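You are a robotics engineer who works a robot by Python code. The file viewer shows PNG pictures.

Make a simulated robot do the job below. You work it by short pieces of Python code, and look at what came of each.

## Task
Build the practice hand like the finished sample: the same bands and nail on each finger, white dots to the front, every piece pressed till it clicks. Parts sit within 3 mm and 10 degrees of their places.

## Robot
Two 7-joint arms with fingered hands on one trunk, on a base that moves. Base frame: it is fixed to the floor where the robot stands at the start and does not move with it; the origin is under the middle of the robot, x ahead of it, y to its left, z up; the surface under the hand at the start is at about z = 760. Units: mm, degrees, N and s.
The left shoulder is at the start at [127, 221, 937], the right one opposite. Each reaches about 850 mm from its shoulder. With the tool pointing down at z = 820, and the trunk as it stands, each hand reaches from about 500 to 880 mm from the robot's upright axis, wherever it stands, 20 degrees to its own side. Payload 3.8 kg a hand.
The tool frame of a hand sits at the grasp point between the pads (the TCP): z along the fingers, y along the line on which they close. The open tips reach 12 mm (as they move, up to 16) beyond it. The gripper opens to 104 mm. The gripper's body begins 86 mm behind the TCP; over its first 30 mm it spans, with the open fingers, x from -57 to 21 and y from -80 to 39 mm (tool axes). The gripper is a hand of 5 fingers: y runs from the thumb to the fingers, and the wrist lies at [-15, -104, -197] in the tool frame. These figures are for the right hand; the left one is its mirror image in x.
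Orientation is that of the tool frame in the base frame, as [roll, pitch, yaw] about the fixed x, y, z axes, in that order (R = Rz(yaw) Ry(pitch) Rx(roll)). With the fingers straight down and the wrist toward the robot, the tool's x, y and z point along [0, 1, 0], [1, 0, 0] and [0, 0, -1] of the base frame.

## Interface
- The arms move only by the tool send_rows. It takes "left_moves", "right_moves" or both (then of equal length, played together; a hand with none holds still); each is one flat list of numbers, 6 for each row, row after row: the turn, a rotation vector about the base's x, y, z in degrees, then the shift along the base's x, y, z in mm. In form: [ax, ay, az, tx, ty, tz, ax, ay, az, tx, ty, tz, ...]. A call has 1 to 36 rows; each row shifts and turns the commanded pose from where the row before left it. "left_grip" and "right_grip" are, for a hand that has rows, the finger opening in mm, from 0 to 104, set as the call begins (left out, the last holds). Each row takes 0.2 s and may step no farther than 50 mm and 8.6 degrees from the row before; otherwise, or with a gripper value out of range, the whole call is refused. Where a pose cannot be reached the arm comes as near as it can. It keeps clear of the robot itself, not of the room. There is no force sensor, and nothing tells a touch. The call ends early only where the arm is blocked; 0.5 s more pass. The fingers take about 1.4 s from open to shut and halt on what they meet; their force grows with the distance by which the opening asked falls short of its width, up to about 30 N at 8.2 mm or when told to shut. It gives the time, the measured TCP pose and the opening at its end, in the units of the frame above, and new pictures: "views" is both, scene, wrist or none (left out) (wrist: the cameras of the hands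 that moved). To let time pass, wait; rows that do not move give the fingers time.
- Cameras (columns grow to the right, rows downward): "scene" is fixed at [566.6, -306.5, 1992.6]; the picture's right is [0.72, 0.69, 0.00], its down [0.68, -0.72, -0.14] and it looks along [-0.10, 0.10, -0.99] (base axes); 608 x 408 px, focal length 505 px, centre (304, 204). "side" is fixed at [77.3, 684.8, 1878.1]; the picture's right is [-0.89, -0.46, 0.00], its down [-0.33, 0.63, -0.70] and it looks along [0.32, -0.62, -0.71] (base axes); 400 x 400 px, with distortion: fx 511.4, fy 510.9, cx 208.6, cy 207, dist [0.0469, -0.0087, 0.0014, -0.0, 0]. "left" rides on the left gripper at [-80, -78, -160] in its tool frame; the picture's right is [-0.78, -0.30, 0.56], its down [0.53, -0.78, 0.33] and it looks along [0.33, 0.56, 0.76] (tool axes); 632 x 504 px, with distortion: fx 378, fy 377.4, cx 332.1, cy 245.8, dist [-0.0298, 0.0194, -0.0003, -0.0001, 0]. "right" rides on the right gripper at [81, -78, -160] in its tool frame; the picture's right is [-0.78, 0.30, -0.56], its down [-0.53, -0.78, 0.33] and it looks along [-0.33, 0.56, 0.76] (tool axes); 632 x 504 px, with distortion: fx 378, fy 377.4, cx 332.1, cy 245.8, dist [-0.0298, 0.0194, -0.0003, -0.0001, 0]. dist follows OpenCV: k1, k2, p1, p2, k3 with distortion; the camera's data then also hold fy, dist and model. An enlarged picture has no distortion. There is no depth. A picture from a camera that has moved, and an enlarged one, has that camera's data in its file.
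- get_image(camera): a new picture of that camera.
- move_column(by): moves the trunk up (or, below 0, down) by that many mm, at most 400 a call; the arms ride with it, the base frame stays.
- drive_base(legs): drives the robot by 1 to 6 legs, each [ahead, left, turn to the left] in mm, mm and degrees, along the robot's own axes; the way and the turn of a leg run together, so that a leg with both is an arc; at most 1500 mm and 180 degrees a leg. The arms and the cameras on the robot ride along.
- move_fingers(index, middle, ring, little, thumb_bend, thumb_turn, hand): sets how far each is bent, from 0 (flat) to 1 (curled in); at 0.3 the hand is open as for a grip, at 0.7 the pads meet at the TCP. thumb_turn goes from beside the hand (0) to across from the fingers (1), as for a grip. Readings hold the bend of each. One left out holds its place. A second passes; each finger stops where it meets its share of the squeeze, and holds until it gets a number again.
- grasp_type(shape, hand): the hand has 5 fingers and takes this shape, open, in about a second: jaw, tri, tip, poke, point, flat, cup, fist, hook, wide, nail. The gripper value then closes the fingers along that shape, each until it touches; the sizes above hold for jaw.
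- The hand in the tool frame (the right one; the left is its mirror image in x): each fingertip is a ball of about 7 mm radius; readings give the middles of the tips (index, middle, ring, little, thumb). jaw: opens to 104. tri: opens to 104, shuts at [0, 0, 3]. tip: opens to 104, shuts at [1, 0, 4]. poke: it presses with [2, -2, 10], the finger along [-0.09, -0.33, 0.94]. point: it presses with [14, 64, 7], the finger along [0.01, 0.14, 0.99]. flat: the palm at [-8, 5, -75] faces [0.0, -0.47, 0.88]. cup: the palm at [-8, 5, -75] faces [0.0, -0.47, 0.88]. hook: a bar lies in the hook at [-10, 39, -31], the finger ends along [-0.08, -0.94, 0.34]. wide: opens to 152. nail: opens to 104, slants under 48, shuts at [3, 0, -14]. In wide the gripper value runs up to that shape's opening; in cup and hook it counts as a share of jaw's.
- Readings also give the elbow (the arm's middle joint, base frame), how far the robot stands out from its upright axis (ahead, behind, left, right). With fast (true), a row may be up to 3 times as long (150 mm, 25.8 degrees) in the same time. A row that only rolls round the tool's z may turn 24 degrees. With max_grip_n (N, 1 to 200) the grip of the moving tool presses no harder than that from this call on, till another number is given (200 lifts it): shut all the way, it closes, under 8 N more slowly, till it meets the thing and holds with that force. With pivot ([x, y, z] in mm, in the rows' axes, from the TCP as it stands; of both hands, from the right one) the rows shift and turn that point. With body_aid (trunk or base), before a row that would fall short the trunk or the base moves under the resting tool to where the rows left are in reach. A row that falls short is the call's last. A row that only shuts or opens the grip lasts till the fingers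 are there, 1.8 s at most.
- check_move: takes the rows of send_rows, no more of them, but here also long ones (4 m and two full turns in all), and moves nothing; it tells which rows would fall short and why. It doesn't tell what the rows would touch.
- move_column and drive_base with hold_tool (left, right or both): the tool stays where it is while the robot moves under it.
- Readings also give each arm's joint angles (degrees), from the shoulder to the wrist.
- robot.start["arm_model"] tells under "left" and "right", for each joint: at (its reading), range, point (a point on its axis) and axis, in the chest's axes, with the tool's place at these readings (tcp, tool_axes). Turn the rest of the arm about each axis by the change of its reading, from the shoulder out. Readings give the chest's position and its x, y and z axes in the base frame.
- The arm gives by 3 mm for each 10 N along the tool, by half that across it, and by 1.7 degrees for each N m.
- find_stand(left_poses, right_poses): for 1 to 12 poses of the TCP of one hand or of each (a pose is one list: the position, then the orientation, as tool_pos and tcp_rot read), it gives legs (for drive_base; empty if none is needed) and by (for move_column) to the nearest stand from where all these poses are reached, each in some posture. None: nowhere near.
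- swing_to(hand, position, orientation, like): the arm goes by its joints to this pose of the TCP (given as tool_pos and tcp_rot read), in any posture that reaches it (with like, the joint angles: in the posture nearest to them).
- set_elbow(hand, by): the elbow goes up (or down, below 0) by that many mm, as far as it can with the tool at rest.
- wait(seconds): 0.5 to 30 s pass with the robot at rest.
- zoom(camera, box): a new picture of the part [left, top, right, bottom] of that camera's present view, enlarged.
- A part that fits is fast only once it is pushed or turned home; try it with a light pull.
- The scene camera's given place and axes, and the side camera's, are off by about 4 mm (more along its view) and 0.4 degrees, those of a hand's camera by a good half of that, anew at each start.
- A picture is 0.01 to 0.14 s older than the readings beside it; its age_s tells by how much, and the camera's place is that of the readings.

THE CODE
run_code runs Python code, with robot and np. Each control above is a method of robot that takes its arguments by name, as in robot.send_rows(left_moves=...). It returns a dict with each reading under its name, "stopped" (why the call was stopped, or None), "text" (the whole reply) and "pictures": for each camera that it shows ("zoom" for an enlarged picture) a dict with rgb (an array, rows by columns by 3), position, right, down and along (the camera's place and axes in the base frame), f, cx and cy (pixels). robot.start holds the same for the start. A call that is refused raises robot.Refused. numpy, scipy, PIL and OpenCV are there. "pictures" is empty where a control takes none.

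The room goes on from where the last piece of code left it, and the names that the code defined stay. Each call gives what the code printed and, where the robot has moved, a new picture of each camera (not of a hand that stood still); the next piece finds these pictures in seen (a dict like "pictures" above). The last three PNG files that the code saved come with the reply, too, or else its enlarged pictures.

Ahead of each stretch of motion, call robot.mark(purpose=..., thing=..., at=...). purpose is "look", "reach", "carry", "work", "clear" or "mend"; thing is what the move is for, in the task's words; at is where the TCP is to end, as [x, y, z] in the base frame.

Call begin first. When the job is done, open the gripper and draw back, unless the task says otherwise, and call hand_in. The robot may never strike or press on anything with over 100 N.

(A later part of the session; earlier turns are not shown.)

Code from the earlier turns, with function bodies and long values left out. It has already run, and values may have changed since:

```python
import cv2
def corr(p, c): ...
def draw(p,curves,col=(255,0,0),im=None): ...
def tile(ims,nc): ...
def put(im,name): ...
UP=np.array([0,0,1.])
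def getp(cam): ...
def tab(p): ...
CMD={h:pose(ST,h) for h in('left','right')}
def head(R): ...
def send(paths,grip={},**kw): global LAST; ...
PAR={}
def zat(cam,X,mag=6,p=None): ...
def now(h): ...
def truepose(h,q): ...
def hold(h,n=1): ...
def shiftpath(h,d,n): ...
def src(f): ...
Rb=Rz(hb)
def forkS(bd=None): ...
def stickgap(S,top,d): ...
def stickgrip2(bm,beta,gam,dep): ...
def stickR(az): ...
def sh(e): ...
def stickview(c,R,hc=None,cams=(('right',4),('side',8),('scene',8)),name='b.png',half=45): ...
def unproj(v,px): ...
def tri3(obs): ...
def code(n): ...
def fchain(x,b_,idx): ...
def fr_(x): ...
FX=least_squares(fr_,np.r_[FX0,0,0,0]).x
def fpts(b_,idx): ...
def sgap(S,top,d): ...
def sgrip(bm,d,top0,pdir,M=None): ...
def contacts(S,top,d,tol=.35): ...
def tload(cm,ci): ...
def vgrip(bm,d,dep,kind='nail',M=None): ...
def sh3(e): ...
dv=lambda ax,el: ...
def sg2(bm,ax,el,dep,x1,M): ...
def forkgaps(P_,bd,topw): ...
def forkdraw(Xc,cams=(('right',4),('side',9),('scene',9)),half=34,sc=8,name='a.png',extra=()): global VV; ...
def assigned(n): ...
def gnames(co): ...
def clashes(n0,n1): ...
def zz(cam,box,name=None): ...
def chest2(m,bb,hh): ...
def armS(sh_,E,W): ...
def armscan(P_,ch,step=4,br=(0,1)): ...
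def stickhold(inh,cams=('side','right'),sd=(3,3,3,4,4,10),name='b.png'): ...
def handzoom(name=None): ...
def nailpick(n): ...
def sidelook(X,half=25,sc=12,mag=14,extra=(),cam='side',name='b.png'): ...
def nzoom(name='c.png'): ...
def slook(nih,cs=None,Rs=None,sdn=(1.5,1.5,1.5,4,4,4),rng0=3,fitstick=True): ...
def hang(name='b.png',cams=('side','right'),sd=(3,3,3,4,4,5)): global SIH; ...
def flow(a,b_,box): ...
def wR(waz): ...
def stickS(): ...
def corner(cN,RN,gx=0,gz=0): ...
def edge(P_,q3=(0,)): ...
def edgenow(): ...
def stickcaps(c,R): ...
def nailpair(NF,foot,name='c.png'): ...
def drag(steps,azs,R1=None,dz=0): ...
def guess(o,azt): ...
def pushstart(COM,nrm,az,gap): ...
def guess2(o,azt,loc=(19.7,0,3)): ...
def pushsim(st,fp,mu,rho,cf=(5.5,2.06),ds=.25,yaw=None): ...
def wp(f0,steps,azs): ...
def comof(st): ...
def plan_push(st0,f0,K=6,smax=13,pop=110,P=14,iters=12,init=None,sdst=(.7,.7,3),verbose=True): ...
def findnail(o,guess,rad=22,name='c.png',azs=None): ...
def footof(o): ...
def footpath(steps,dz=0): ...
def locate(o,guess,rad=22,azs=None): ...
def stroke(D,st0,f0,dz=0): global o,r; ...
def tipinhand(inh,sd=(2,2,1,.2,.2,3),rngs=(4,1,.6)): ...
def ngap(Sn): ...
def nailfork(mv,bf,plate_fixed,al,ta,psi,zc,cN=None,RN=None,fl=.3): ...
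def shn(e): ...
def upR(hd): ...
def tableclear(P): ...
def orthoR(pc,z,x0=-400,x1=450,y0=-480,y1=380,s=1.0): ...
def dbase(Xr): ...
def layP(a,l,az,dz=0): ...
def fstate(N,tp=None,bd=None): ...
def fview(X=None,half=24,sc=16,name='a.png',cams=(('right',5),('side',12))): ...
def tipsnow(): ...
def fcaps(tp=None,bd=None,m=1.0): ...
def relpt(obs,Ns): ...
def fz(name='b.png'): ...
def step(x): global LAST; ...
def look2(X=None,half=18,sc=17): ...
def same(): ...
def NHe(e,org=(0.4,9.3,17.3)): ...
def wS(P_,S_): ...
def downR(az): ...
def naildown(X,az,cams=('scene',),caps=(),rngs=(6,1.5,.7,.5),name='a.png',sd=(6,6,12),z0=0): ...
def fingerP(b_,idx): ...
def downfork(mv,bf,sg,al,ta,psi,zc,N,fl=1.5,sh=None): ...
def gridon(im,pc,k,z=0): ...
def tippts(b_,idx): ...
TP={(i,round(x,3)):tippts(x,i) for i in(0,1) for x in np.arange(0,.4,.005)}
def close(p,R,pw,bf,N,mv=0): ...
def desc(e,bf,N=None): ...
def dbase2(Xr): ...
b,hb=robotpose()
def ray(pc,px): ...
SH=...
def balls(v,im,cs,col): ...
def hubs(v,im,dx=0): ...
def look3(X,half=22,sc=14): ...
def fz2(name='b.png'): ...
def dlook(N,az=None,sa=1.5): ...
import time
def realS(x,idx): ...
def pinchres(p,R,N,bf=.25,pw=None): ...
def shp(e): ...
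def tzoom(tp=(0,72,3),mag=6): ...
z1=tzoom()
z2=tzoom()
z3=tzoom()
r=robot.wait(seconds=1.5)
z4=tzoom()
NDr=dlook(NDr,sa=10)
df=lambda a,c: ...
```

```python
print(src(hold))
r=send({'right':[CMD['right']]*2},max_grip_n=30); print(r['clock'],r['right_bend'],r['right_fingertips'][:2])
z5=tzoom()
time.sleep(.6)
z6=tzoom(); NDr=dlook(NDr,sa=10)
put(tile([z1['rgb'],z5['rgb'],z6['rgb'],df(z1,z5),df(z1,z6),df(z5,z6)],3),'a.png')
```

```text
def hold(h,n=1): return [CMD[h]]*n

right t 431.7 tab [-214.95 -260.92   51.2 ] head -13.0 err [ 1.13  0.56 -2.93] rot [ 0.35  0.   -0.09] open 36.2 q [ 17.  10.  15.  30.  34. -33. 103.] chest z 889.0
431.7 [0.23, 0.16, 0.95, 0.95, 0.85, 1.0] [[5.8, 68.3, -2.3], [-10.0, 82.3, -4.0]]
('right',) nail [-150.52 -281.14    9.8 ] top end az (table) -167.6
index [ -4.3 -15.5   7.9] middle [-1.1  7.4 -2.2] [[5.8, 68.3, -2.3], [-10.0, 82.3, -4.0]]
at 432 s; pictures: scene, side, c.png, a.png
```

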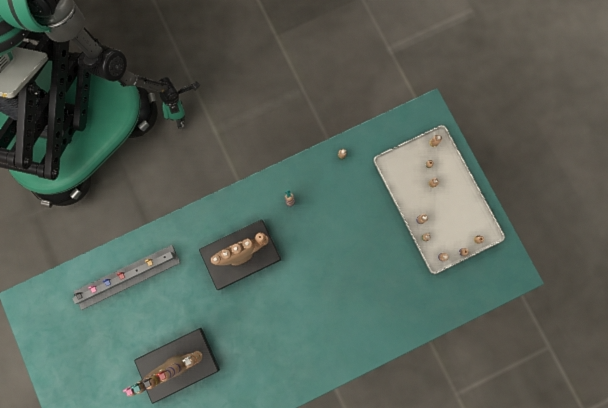

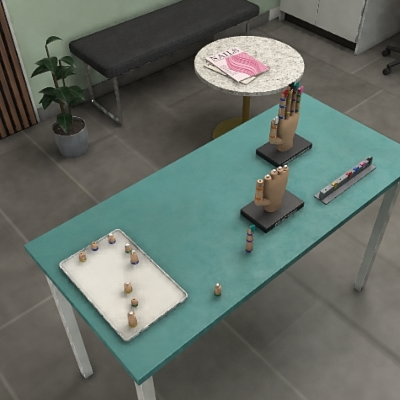

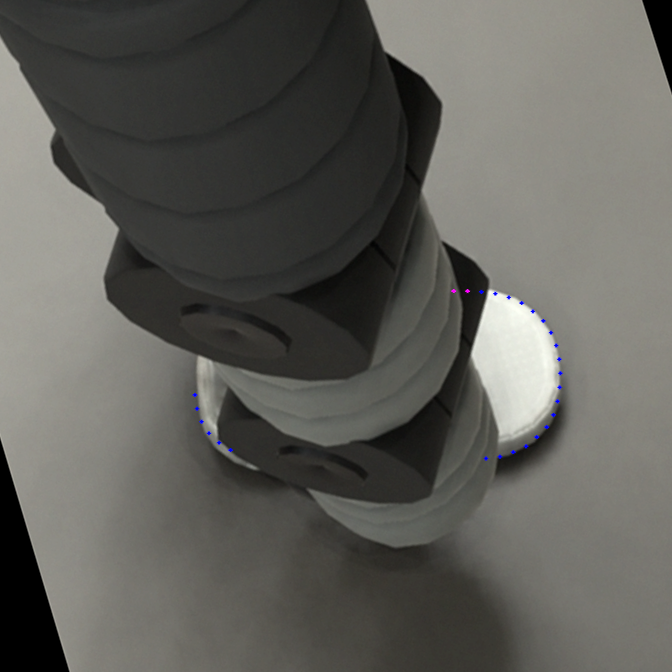

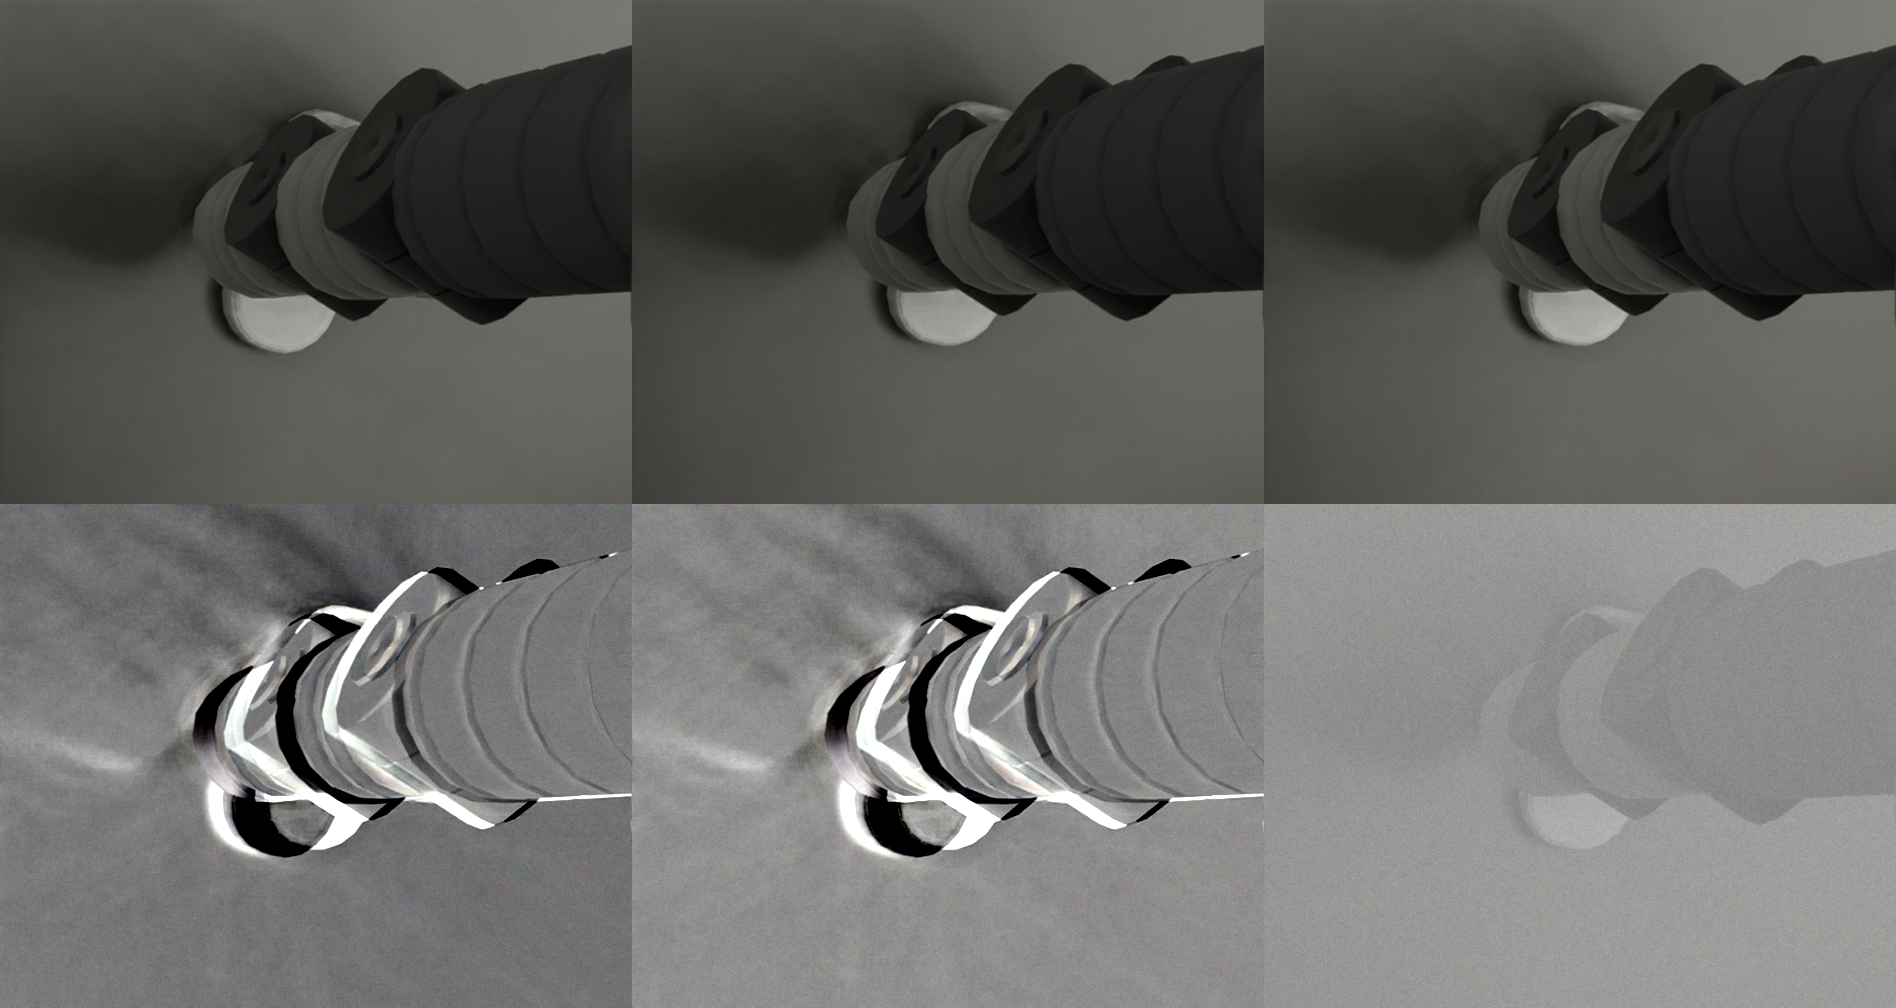

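```python
r=robot.wait(seconds=1); LAST=r; print(r['clock'],r['right_bend'],r['right_fingertips'][:2])
z7=tzoom(); NDr=dlook(NDr,sa=10)
q=zat('scene',NDr[0],mag=14)
put(tile([z6['rgb'],z7['rgb'],df(z6,z7)],3),'a.png')
put(q['rgb'],'b.png')
```

```text
432.9 [0.23, 0.16, 0.95, 0.95, 0.85, 1.0] [[5.8, 68.3, -2.3], [-9.9, 81.7, -3.4]]
('right',) nail [-150.28 -282.08    9.8 ] top end az (table) -169.7
index [ -4.3 -16.2   8.6] middle [-0.9  6.  -1.7] [[5.8, 68.3, -2.3], [-9.9, 81.7, -3.4]]
at 433 s; pictures: scene, side, c.png, a.png, b.png
```

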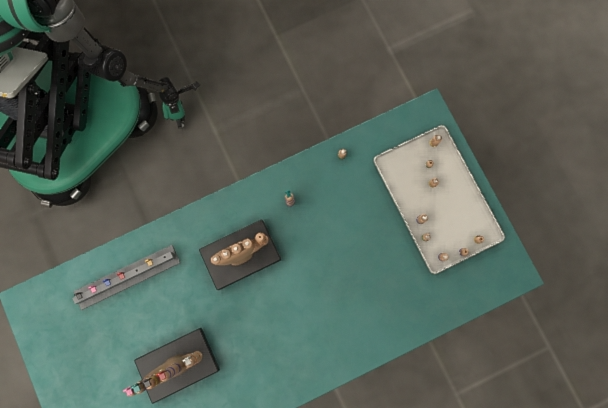

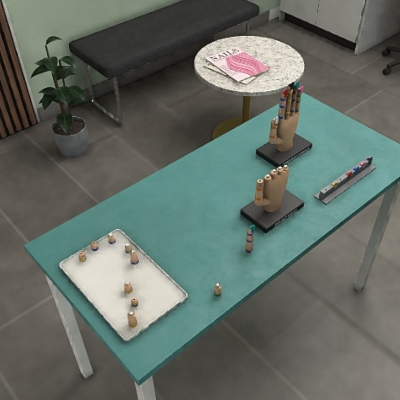

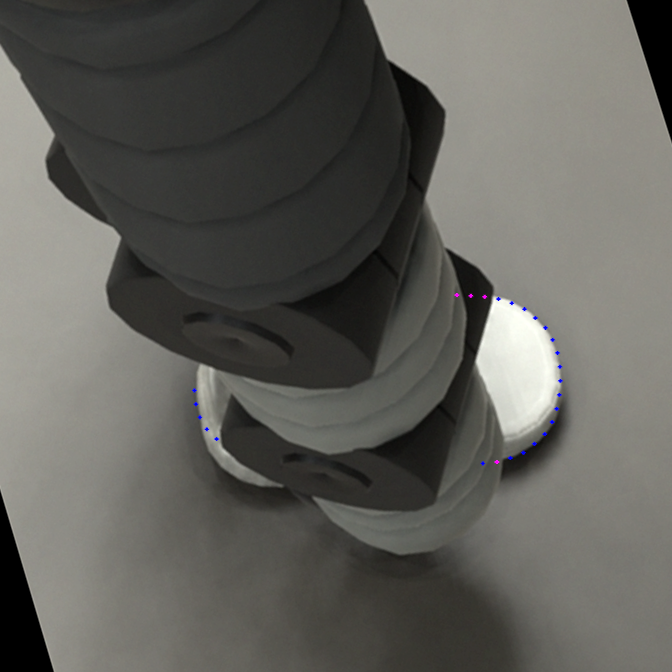

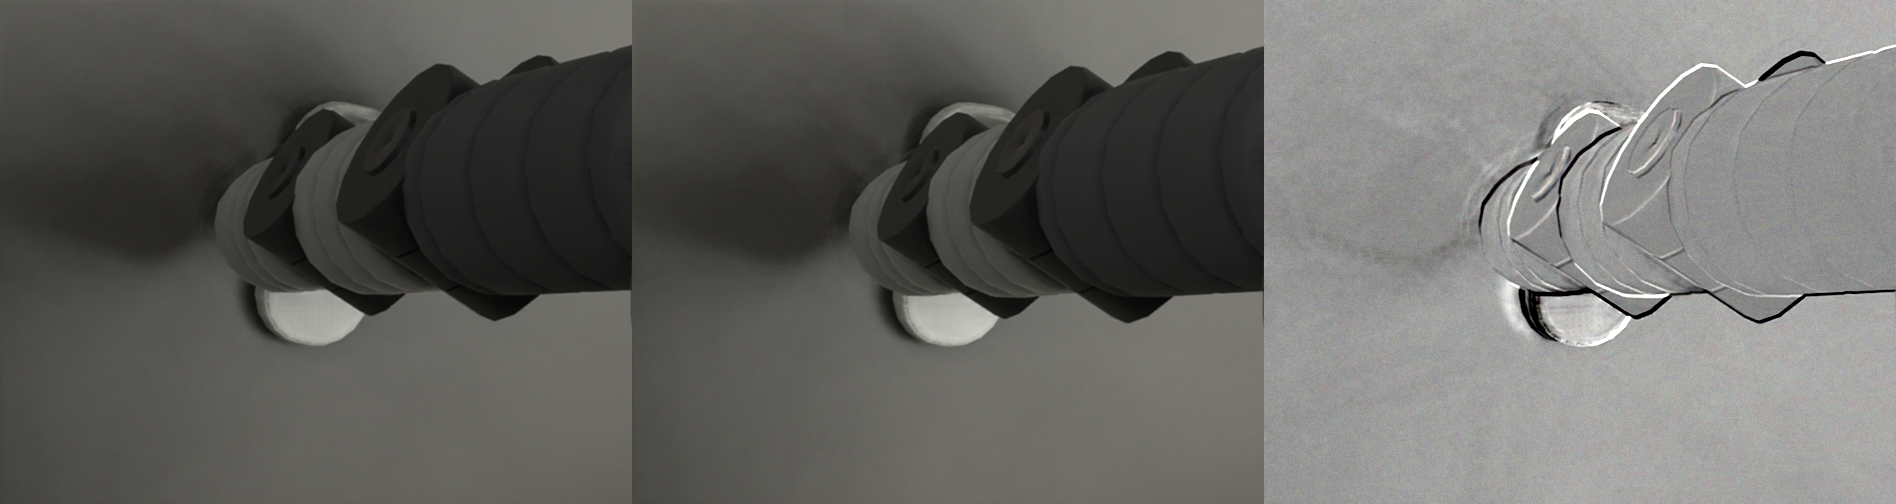

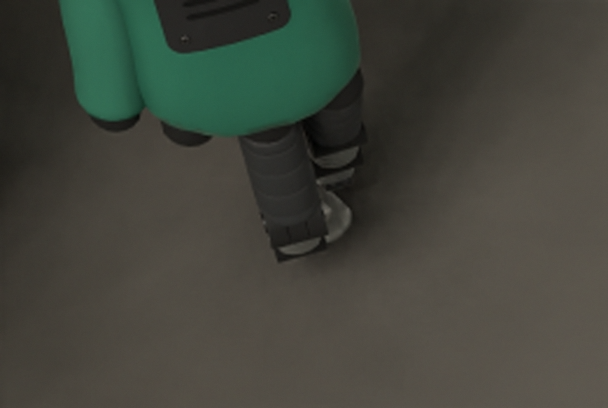

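```python
robot.mark(purpose='mend',thing='white nail',at=[float(x) for x in CMD['right'][0]+UP*4])
r=send({'right':shiftpath('right',UP*4,2)}); print(r['clock'],r['right_bend'],r['right_fingertips'][:2])
z8=tzoom()
put(tile([z7['rgb'],z8['rgb'],df(z7,z8)],3),'a.png')
fview(NDr[0],half=30,sc=12,cams=(('right',5),('scene',14)),name='b.png')
```

```text
right t 433.7 tab [-214.77 -261.39   54.9 ] head -12.9 err [ 1.31  0.09 -3.23] rot [0.35 0.   0.01] open 36.2 q [ 15.  10.  15.  34.  33. -34. 105.] chest z 889.0
433.7 [0.23, 0.16, 0.95, 0.95, 0.85, 1.0] [[4.7, 69.1, -1.8], [-9.9, 81.7, -3.4]]
at 435 s; pictures: scene, right, side, a.png, b.png
```

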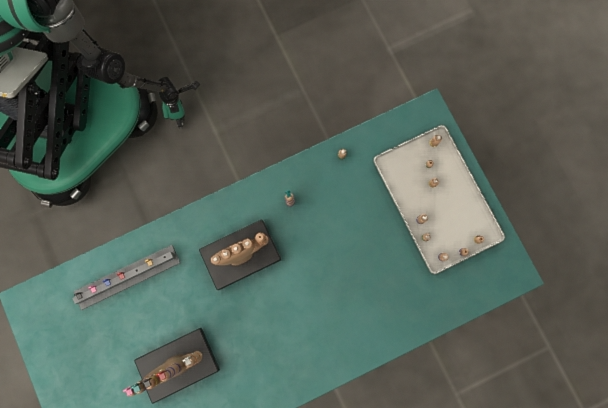

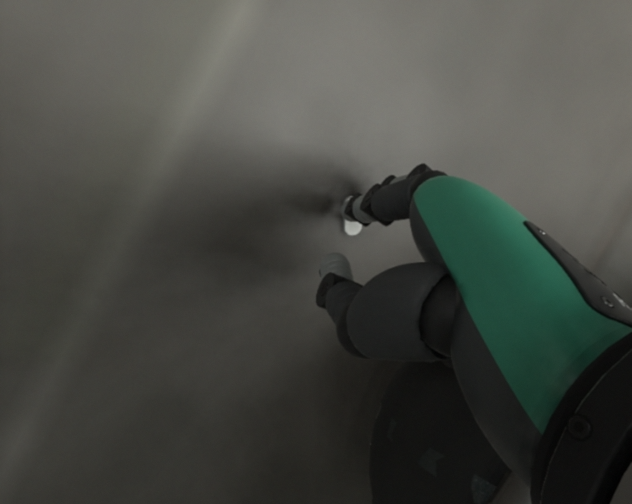

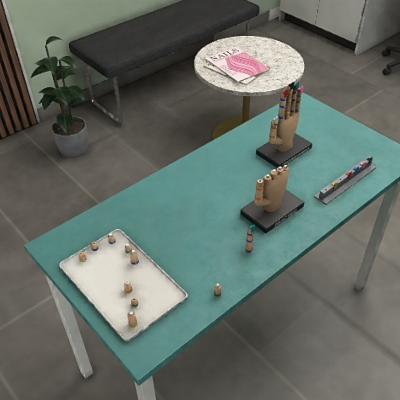

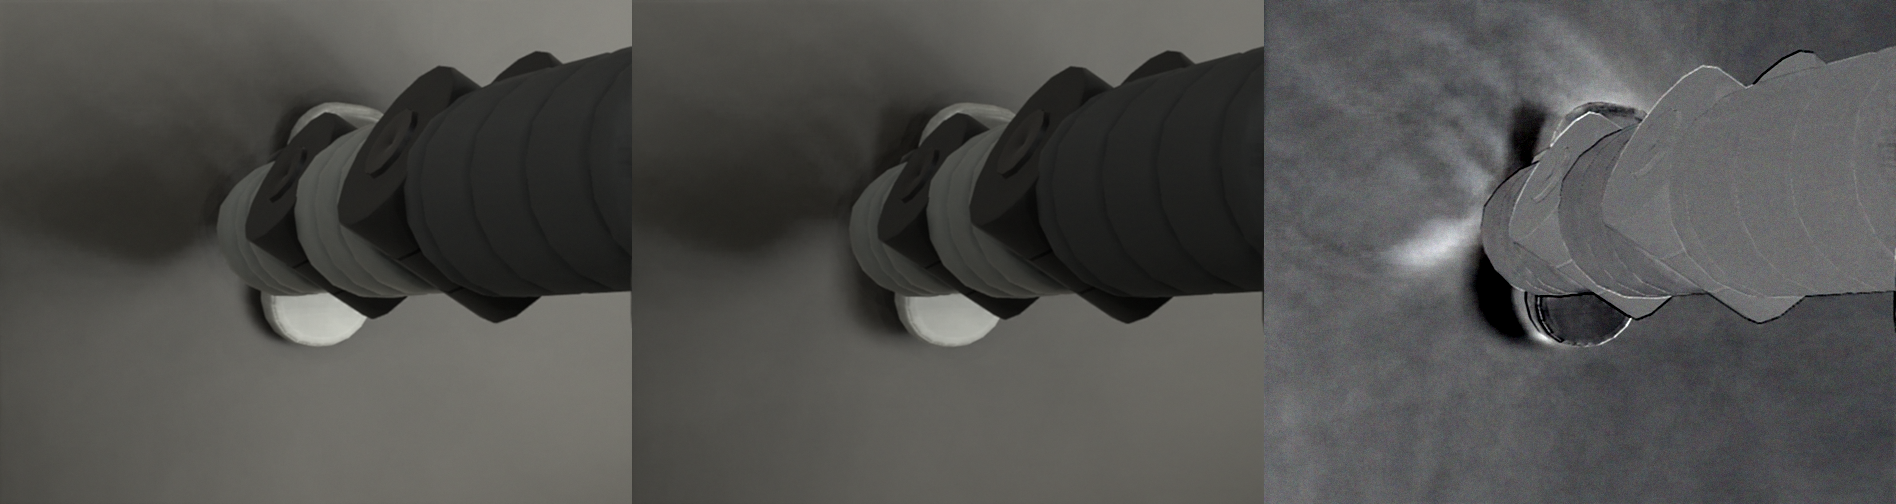

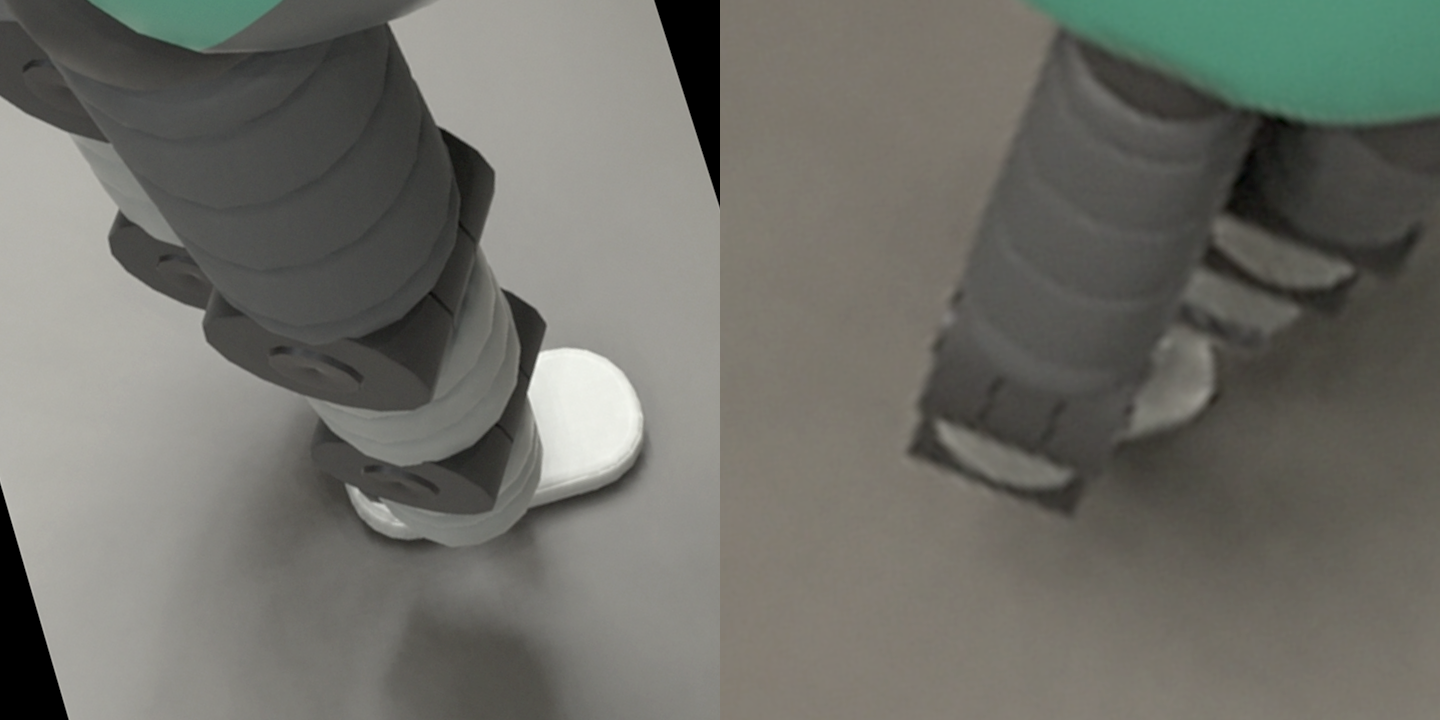

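```python
r=robot.wait(seconds=.5); LAST=r; print(r['clock'],r['right_bend'],r['right_fingertips'][:2])
p,R=now('right')
N0=(NDr[0]+NDr[1][:,2]*6,NDr[1],NDr[2]+25)
for rg in ((4,2,1.2,.7),(1.5,1.2,.7,.5)):
    N0=naildown(N0[0],N0[2],cams=('right',),caps=fcaps(m=0.5),rngs=rg,sd=(5,5,15),name='c.png')
z9=tzoom(); put(tile([z8['rgb'],z9['rgb']],2),'a.png')
print(sorted(set(k[1] for k in TP))[:3],sorted(set(k[1] for k in TP))[-3:])
```

```text
435.9 [0.22, 0.17, 0.95, 0.95, 0.85, 1.0] [[3.7, 69.7, -1.7], [-7.2, 81.4, -4.1]]
('right',) nail [-159.27 -280.04    9.8 ] top end az (table) -149.0
('right',) nail [-159.3  -280.07    9.8 ] top end az (table) -149.1
[np.float64(0.0), np.float64(0.005), np.float64(0.01)] [np.float64(0.385), np.float64(0.39), np.float64(0.395)]
at 436 s; pictures: scene, side, c.png, a.png
```

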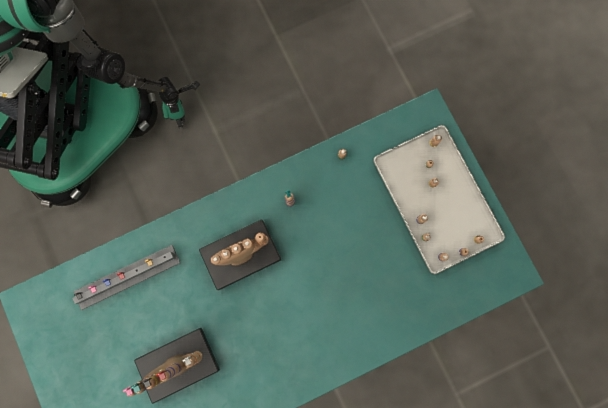

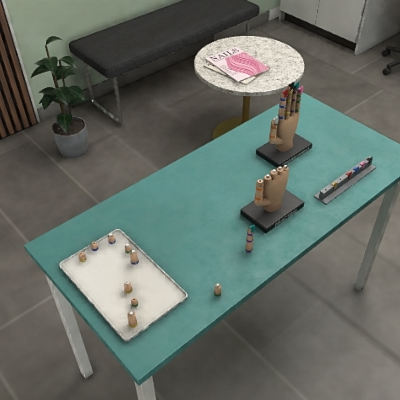

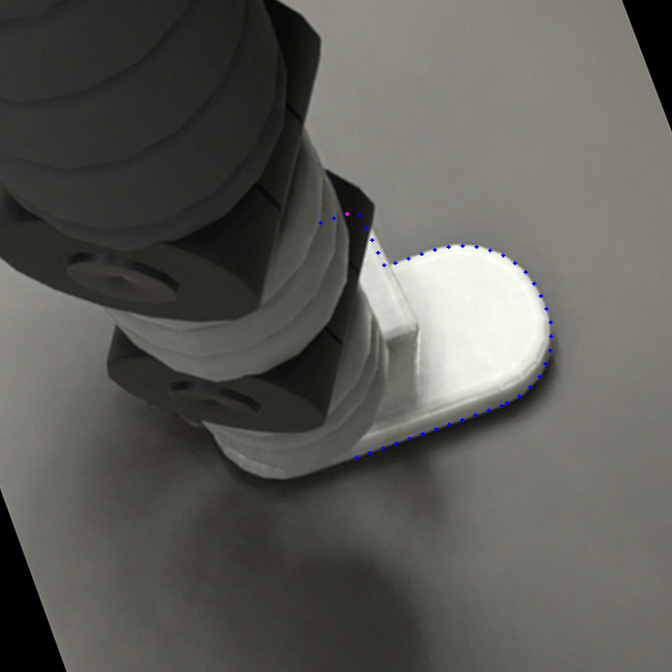

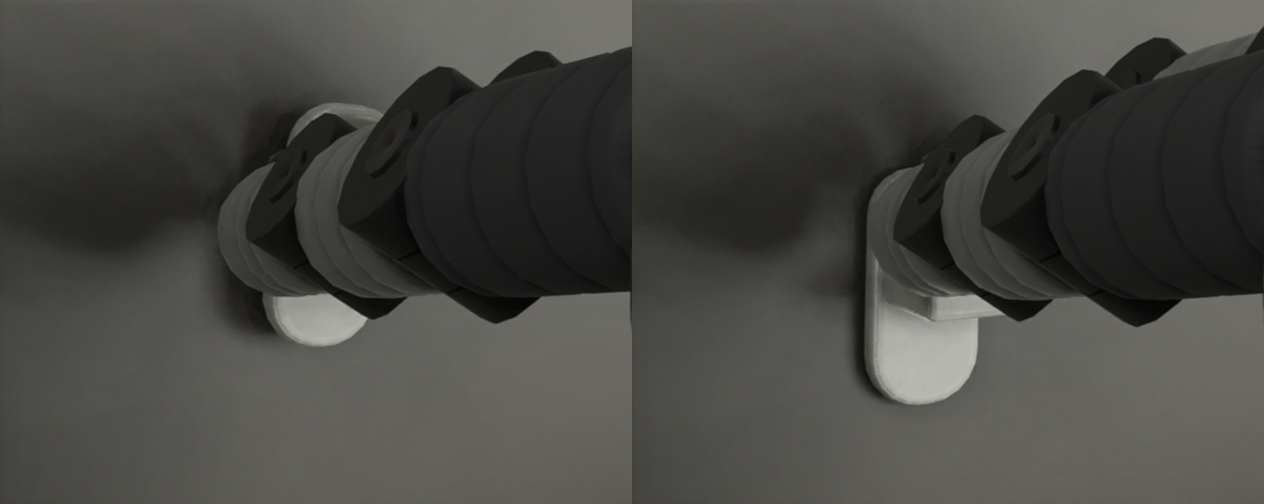

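```python
NDr=N0
for mv,sg,bfs in((0,1,(.06,.08,.10,.12,.15,.18)),(1,-1,(.08,.1,.12))):
  for bf in bfs:
    for al,ta in((0,0),(4,0),(4,6)):
      o=downfork(mv,bf,sg,al,ta,0,1.9,NDr,fl=1.6)
      if o is None: print(mv,bf,None); continue
      bd=[bf,o['bc']] if mv==0 else [o['bc'],bf]
      S_=forkS(bd); W_=S_[:,:3]@o['R'].T+o['p']; Xr=np.c_[(W_-b)@Rb,S_[:,3]]; dd=dbase2(Xr)
      pl=o['R'].T@o['pw']
      print(mv,bf,al,ta,shn(o)[:95],'open %.1f'%o['open'],'ang %.0f'%np.degrees(np.arccos(abs(pl[0]))),'head %.1f'%head(o['R']),'base %.1f'%dd.min(),'D %.1f'%np.linalg.norm(o['W']-SH),'W',tab(o['W']).round())
```

```text
0 0.06 None
0 0.06 None
0 0.06 None
0 0.08 None
0 0.08 4 0 bc 0.000 cone 19/3 cf [-1.  -5.4  1.9] cm [-4.1  5.4  0. ] parts 2.00/1.65 h 10.8/9.1 d 608 ope open 0.0 ang 29 head -8.1 base 24.1 D 618.2 W [-192. -230.  273.]
0 0.08 4 6 bc 0.002 cone 17/11 cf [-1.4 -5.4  2. ] cm [-4.1  5.4  0. ] parts 2.00/1.65 h 11.2/9.5 d 610 op open 0.1 ang 29 head -5.2 base 8.0 D 613.8 W [-215. -244.  272.]
0 0.1 0 0 bc 0.014 cone 26/5 cf [ 0.7 -5.4  1.9] cm [-4.1  5.4  0. ] parts 2.00/1.59 h 9.1/9.1 d 615 open open 1.6 ang 33 head -11.9 base 29.8 D 627.2 W [-202. -212.  267.]
0 0.1 4 0 bc 0.018 cone 19/2 cf [-0.9 -5.4  1.9] cm [-4.1  5.4  0. ] parts 2.00/1.65 h 10.7/9.0 d 609 ope open 1.9 ang 31 head -9.6 base 25.1 D 619.0 W [-193. -228.  273.]
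0 0.1 4 6 bc 0.019 cone 18/8 cf [-1.3 -5.4  2. ] cm [-4.1  5.4  0. ] parts 2.00/1.65 h 11.1/9.4 d 610 ope open 2.0 ang 31 head -6.7 base 9.1 D 614.6 W [-216. -242.  272.]
0 0.12 0 0 bc 0.032 cone 26/3 cf [ 0.8 -5.4  1.9] cm [-4.1  5.4  0. ] parts 2.00/1.59 h 9.0/9.0 d 615 open open 3.9 ang 35 head -13.2 base 30.7 D 628.2 W [-203. -211.  266.]
0 0.12 4 0 bc 0.036 cone 19/6 cf [-0.8 -5.4  1.9] cm [-4.1  5.4  0. ] parts 2.00/1.65 h 10.6/8.9 d 610 ope open 4.3 ang 33 head -11.0 base 26.0 D 619.8 W [-194. -227.  272.]
0 0.12 4 6 bc 0.037 cone 18/10 cf [-1.2 -5.4  2. ] cm [-4.1  5.4  0. ] parts 2.00/1.65 h 11.0/9.2 d 611 op open 4.3 ang 33 head -8.1 base 10.0 D 615.5 W [-217. -241.  271.]
0 0.15 0 0 bc 0.059 cone 26/6 cf [ 0.9 -5.4  1.9] cm [-4.1  5.4  0. ] parts 2.00/1.59 h 8.9/8.9 d 617 open open 7.8 ang 37 head -14.9 base 31.9 D 629.7 W [-204. -209.  265.]
0 0.15 4 0 bc 0.063 cone 20/9 cf [-0.7 -5.4  1.9] cm [-4.1  5.4  0. ] parts 2.00/1.65 h 10.5/8.7 d 611 ope open 8.1 ang 35 head -12.9 base 27.2 D 621.1 W [-195. -225.  271.]
0 0.15 4 6 bc 0.064 cone 19/8 cf [-1.  -5.4  2. ] cm [-4.1  5.4  0. ] parts 2.00/1.65 h 10.8/9.1 d 612 ope open 8.1 ang 35 head -10.1 base 11.3 D 616.8 W [-218. -239.  270.]
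0 0.18 0 0 bc 0.079 cone 84/30 cf [ 3.8 -5.4  0. ] cm [-4.1  5.4  0. ] parts 20.00/1.65 h 8.9/8.9 d 618 op open 10.6 ang 39 head -16.5 base 33.3 D 631.1 W [-205. -207.  264.]
0 0.18 4 0 bc 0.084 cone 84/26 cf [ 2.7 -5.4  0. ] cm [-4.1  5.4  0. ] parts 20.00/1.65 h 10.6/8.9 d 611 o open 10.6 ang 37 head -14.7 base 28.5 D 622.2 W [-196. -223.  270.]
0 0.18 4 6 bc 0.091 cone 19/10 cf [-0.9 -5.4  2. ] cm [-4.1  5.4  0.2] parts 2.00/1.65 h 10.7/8.9 d 613 op open 12.1 ang 37 head -12.0 base 12.4 D 618.1 W [-219. -238.  269.]
1 0.08 0 0 bc 0.006 cone 5/27 cf [-4.1  5.4  0.3] cm [ 0.5 -5.4  0. ] parts 1.53/2.00 h 9.5/9.5 d 613 open open 0.8 ang 28 head 28.8 base 23.8 D 624.4 W [-198. -219.  269.]
1 0.08 4 0 bc 0.005 cone 3/29 cf [-4.1  5.4  0.5] cm [ 1.1 -5.4  0. ] parts 1.59/2.00 h 10.8/9.0 d 618 ope open 0.7 ang 31 head 24.1 base 27.9 D 632.8 W [-207. -203.  263.]
1 0.08 4 6 bc 0.007 cone 6/28 cf [-4.1  5.4  0. ] cm [ 1.  -5.4  0. ] parts 1.59/2.00 h 11.3/9.6 d 619 ope open 0.8 ang 31 head 23.1 base 32.6 D 639.8 W [-185. -190.  262.]
1 0.1 0 0 bc 0.021 cone 7/26 cf [-4.1  5.4  0. ] cm [ 0.2 -5.4  0. ] parts 1.53/2.00 h 9.9/9.9 d 611 open open 2.8 ang 29 head 33.5 base 23.3 D 622.0 W [-195. -223.  270.]
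1 0.1 4 0 bc 0.020 cone 2/29 cf [-4.1  5.4  0.1] cm [ 1.  -5.4  0. ] parts 1.59/2.00 h 10.9/9.2 d 617 ope open 2.1 ang 32 head 28.7 base 27.2 D 630.0 W [-205. -208.  265.]
1 0.1 4 6 bc 0.022 cone 9/27 cf [-4.1  5.4  0. ] cm [ 0.8 -5.4  0. ] parts 1.59/2.00 h 11.5/9.8 d 617 ope open 2.1 ang 32 head 28.4 base 32.5 D 637.0 W [-182. -194.  264.]
1 0.12 0 0 bc 0.037 cone 10/24 cf [-4.1  5.4  0. ] cm [ 0.  -5.4  0. ] parts 1.53/2.00 h 10.1/10.1 d 610 o open 4.1 ang 30 head 38.4 base 22.8 D 619.4 W [-192. -229.  272.]
1 0.12 4 0 bc 0.035 cone 3/31 cf [-4.1  5.4  0. ] cm [ 1.1 -5.4  0. ] parts 1.59/2.00 h 11.0/9.3 d 615 ope open 3.2 ang 33 head 33.6 base 26.7 D 626.9 W [-201. -214.  267.]
1 0.12 4 6 bc 0.036 cone 11/26 cf [-4.1  5.4  0. ] cm [ 0.8 -5.4  0. ] parts 1.59/2.00 h 11.6/9.8 d 615 op open 3.2 ang 33 head 34.0 base 32.4 D 634.1 W [-178. -200.  266.]
at 436 s; pictures: none, as the robot has not moved
```

```python
robot.mark(purpose='mend',thing='white nail',at=[float(x) for x in CMD['right'][0]])
r=robot.move_fingers(index=.25,middle=.115,hand='right'); LAST=r; print(r['clock'],r['right_bend'],r['right_fingertips'][:2])
z10=tzoom(); NDr=dlook(NDr,sa=4); fstate(NDr,bd=[.25,.115])
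put(tile([z1['rgb'],z10['rgb'],df(z1,z10)],3),'a.png')
```

```text
436.8 [0.26, 0.11, 0.95, 0.95, 0.85, 1.0] [[7.0, 65.6, 1.1], [-11.0, 90.0, -6.9]]
('right',) nail [-159.39 -279.84    9.8 ] top end az (table) -147.6
index [ -7.5 -12.6  -4.5] middle [ -2.5  18.5 -11.6] [[7.0, 65.6, 1.1], [-11.0, 90.0, -6.9]]
   index ball in nail axes [ -6. -11.  -6.] height 15.8 gap 0.6 at [-1.  -2.2 -7.5] part 20.0
   middle ball in nail axes [ -2.1  18.4 -12.4] height 11.9 gap 8.0 at [  6.8   6.6 -10.3] part 2.0
at 437 s; pictures: scene, right, side, c.png, a.png
```

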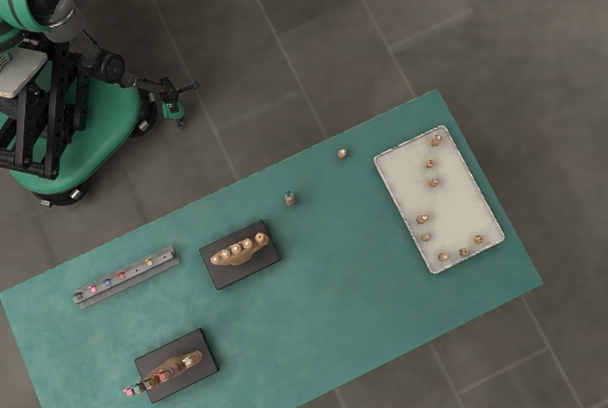

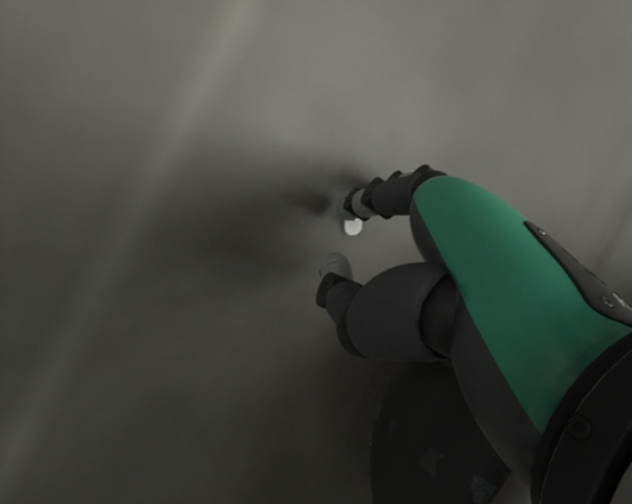

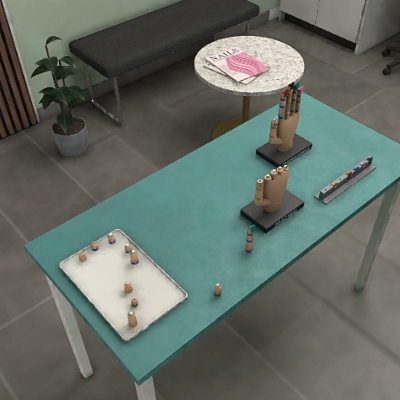

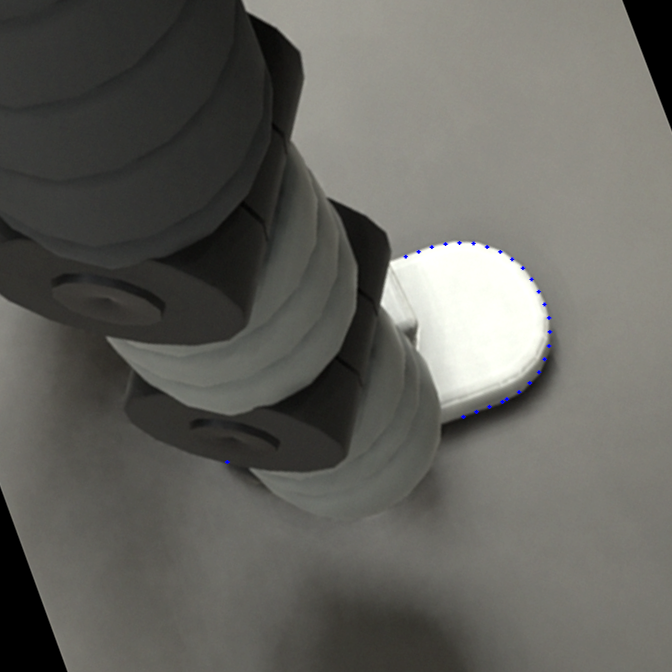

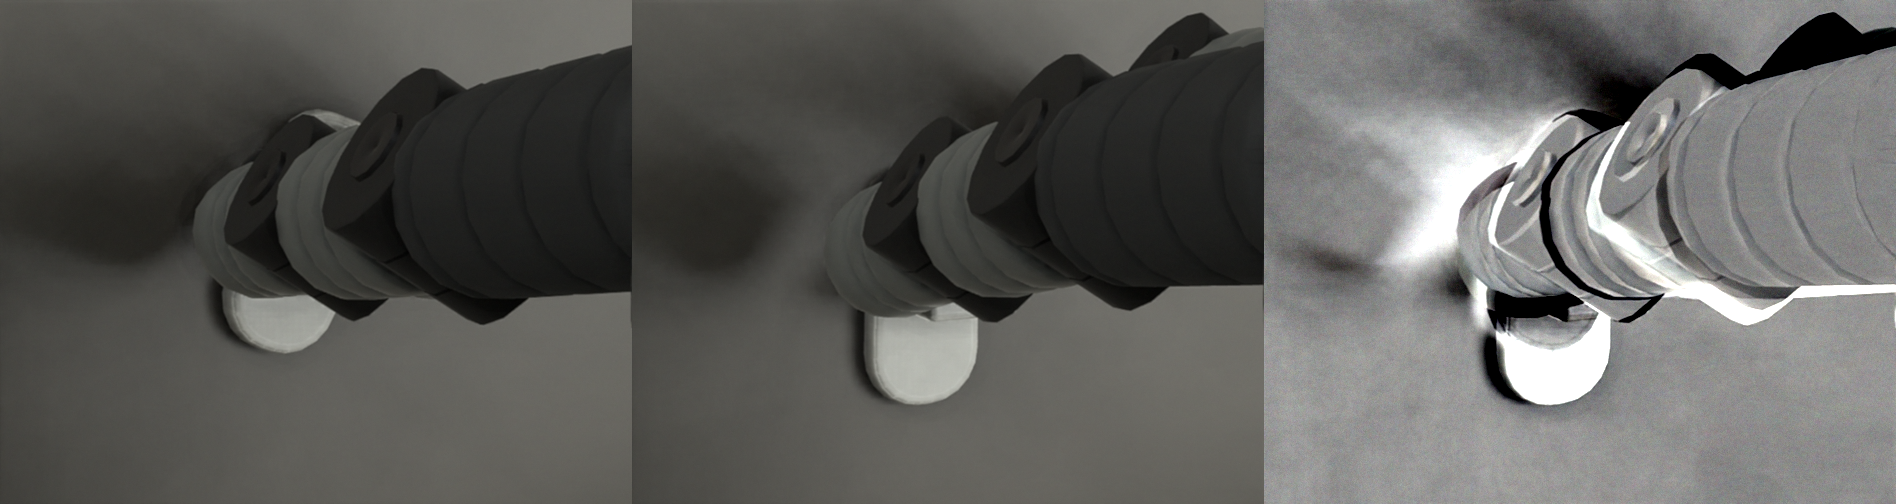

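```python
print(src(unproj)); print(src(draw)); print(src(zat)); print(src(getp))
from PIL import Image, ImageDraw
def pj(q,X):
    v=np.array(X)-np.array(q['position']); z=v@np.array(q['along']); return np.array([q['cx']+q['f']*(v@np.array(q['right']))/z,q['cy']+q['f']*(v@np.array(q['down']))/z]),q['f']/z
def toolcirc(q,pts,tp=None,gam=.6):
    p,R=tp or now('right'); pc=corr(q,PAR['right']); g=q['rgb'].astype(float); im=Image.fromarray(np.clip(255*(g/255)**gam*1.1,0,255).astype(np.uint8)).resize((1264,1008),Image.BICUBIC); d=ImageDraw.Draw(im)
    pt,Rt=truepose('right',q)
    for (c,r_,col) in pts:
        u,s=pj(pc,pt+Rt@np.array(c,float)); u=(u+.5)*2; d.ellipse([u[0]-2*s*r_,u[1]-2*s*r_,u[0]+2*s*r_,u[1]+2*s*r_],outline=col)
    return np.array(im)
z11=tzoom()
put(toolcirc(z11,[((7.6,65.2,1.5),7,'red'),((7.0,65.6,1.1),7,'cyan'),((6.8,66.8,-1.8),7,'yellow'),((-11,90,-6.9),7,'lime')]),'a.png')
print(tab(truepose('right',z11)[0]),tab(now('right')[0]))
```

```text
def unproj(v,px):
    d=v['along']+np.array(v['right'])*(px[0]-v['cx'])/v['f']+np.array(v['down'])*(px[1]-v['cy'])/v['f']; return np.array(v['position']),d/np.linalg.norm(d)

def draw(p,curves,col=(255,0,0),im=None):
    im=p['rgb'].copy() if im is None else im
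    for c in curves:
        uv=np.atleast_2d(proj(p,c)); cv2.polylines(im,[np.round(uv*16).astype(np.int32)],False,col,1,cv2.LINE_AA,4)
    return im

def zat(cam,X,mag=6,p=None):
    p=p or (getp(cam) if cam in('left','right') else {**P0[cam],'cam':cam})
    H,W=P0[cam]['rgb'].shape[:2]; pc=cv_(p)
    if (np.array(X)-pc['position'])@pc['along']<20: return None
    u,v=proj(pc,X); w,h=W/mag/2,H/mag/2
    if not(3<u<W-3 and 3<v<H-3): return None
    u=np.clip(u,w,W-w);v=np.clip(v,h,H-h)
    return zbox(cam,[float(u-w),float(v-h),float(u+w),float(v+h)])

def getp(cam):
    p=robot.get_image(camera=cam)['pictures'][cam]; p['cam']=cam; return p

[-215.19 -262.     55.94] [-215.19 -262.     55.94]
at 437 s; pictures: a.png
```

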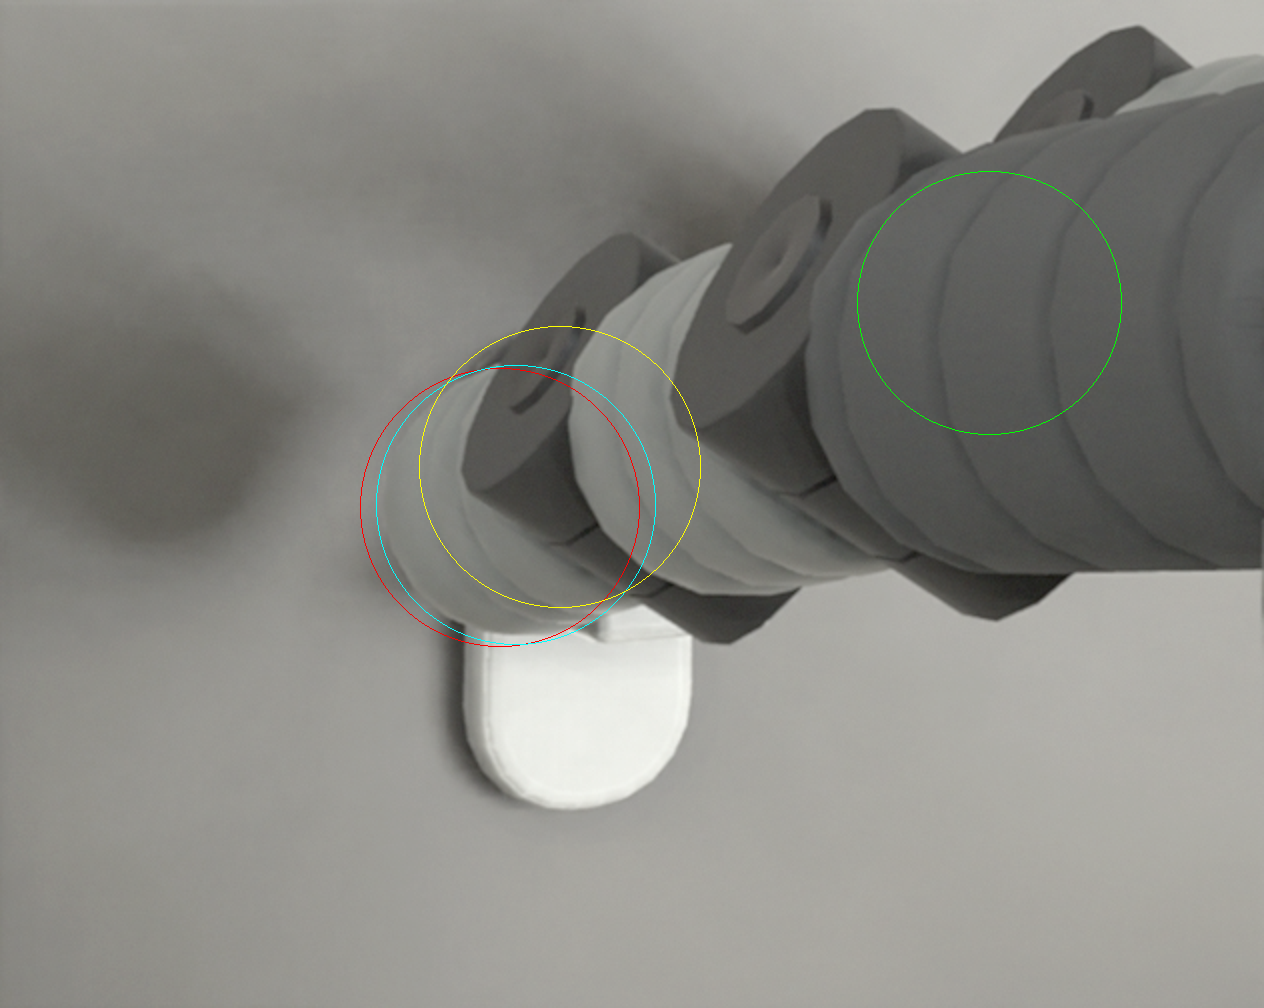

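```python
print(FX); print(fchain(FX,.25,1),fchain(FX,.25,0),fingerP(.25,1))
pc=corr(z11,PAR['right']); pt,Rt=truepose('right',z11)
def ray_x(px,x):
    o,d=unproj(pc,np.array(px)/2-.5); o=Rt.T@(o-pt); d=Rt.T@d; return o+d*(x-o[0])/d[0]
for nm,px,xs in(('PIP cap',(785,263),(16,17,18,19)),('DIP cap',(550,360),(14,15,16)),('ball',(519,499),(6.5,7,7.5))):
    print(nm,[ray_x(px,x).round(1) for x in xs])
pc=corr(z1,PAR['right']); pt,Rt=truepose('right',z1)
for nm,px,xs in(('PIP cap',(752,283),(16,17,18,19)),('DIP cap',(545,350),(14,15,16)),('ball',(522,460),(6.5,7,7.5))):
    print('z1',nm,[ray_x(px,x).round(1) for x in xs])
g=z11['rgb'].astype(float); a1=np.clip(255*(g/255)**.55*1.15,0,255).astype(np.uint8)[60:340,170:470]; g=z1['rgb'].astype(float); a2=np.clip(255*(g/255)**.55*1.15,0,255).astype(np.uint8)[60:340,170:470]
put(np.concatenate([cv2.resize(a,None,fx=3,fy=3,interpolation=cv2.INTER_CUBIC) for a in(a1,a2)],1),'a.png')
```

```text
[ 25.19 -77.06  51.24  27.6   17.72  55.37  40.06 146.5  258.     4.32   1.93   1.26  25.04  -9.94 -61.93]
[[ 25.19 -77.06]
 [ 54.78 -40.64]
 [ 64.08 -16.72]
 [ 65.9   -0.36]] [[ 25.19 -77.06]
 [ 61.65 -41.06]
 [ 70.52 -14.92]
 [ 67.7    2.58]] [[ 11.    25.2  -77.8 ]
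 [  8.89  47.36 -36.12]
 [  7.68  59.42 -13.43]
 [  6.95  67.08   0.96]]
PIP cap [array([ 16. ,  51.9, -36.2]), array([ 17. ,  49.8, -38.2]), array([ 18. ,  47.7, -40.2]), array([ 19. ,  45.6, -42.2])]
DIP cap [array([ 14. ,  62.1, -12.4]), array([ 15. ,  59.9, -14.7]), array([ 16. ,  57.7, -17. ])]
ball [array([ 6.5, 67. ,  2.2]), array([ 7., 66.,  1.]), array([ 7.5, 65. , -0.1])]
z1 PIP cap [array([ 16. ,  52.2, -33.9]), array([ 17. ,  50.1, -35.9]), array([ 18.,  48., -38.]), array([ 19. ,  45.9, -40. ])]
z1 DIP cap [array([ 14. ,  63.4, -11.4]), array([ 15. ,  61.2, -13.7]), array([ 16. ,  58.9, -16. ])]
z1 ball [array([ 6.5, 70.5,  3.6]), array([ 7. , 69.5,  2.4]), array([ 7.5, 68.5,  1.3])]
at 437 s; pictures: a.png
```

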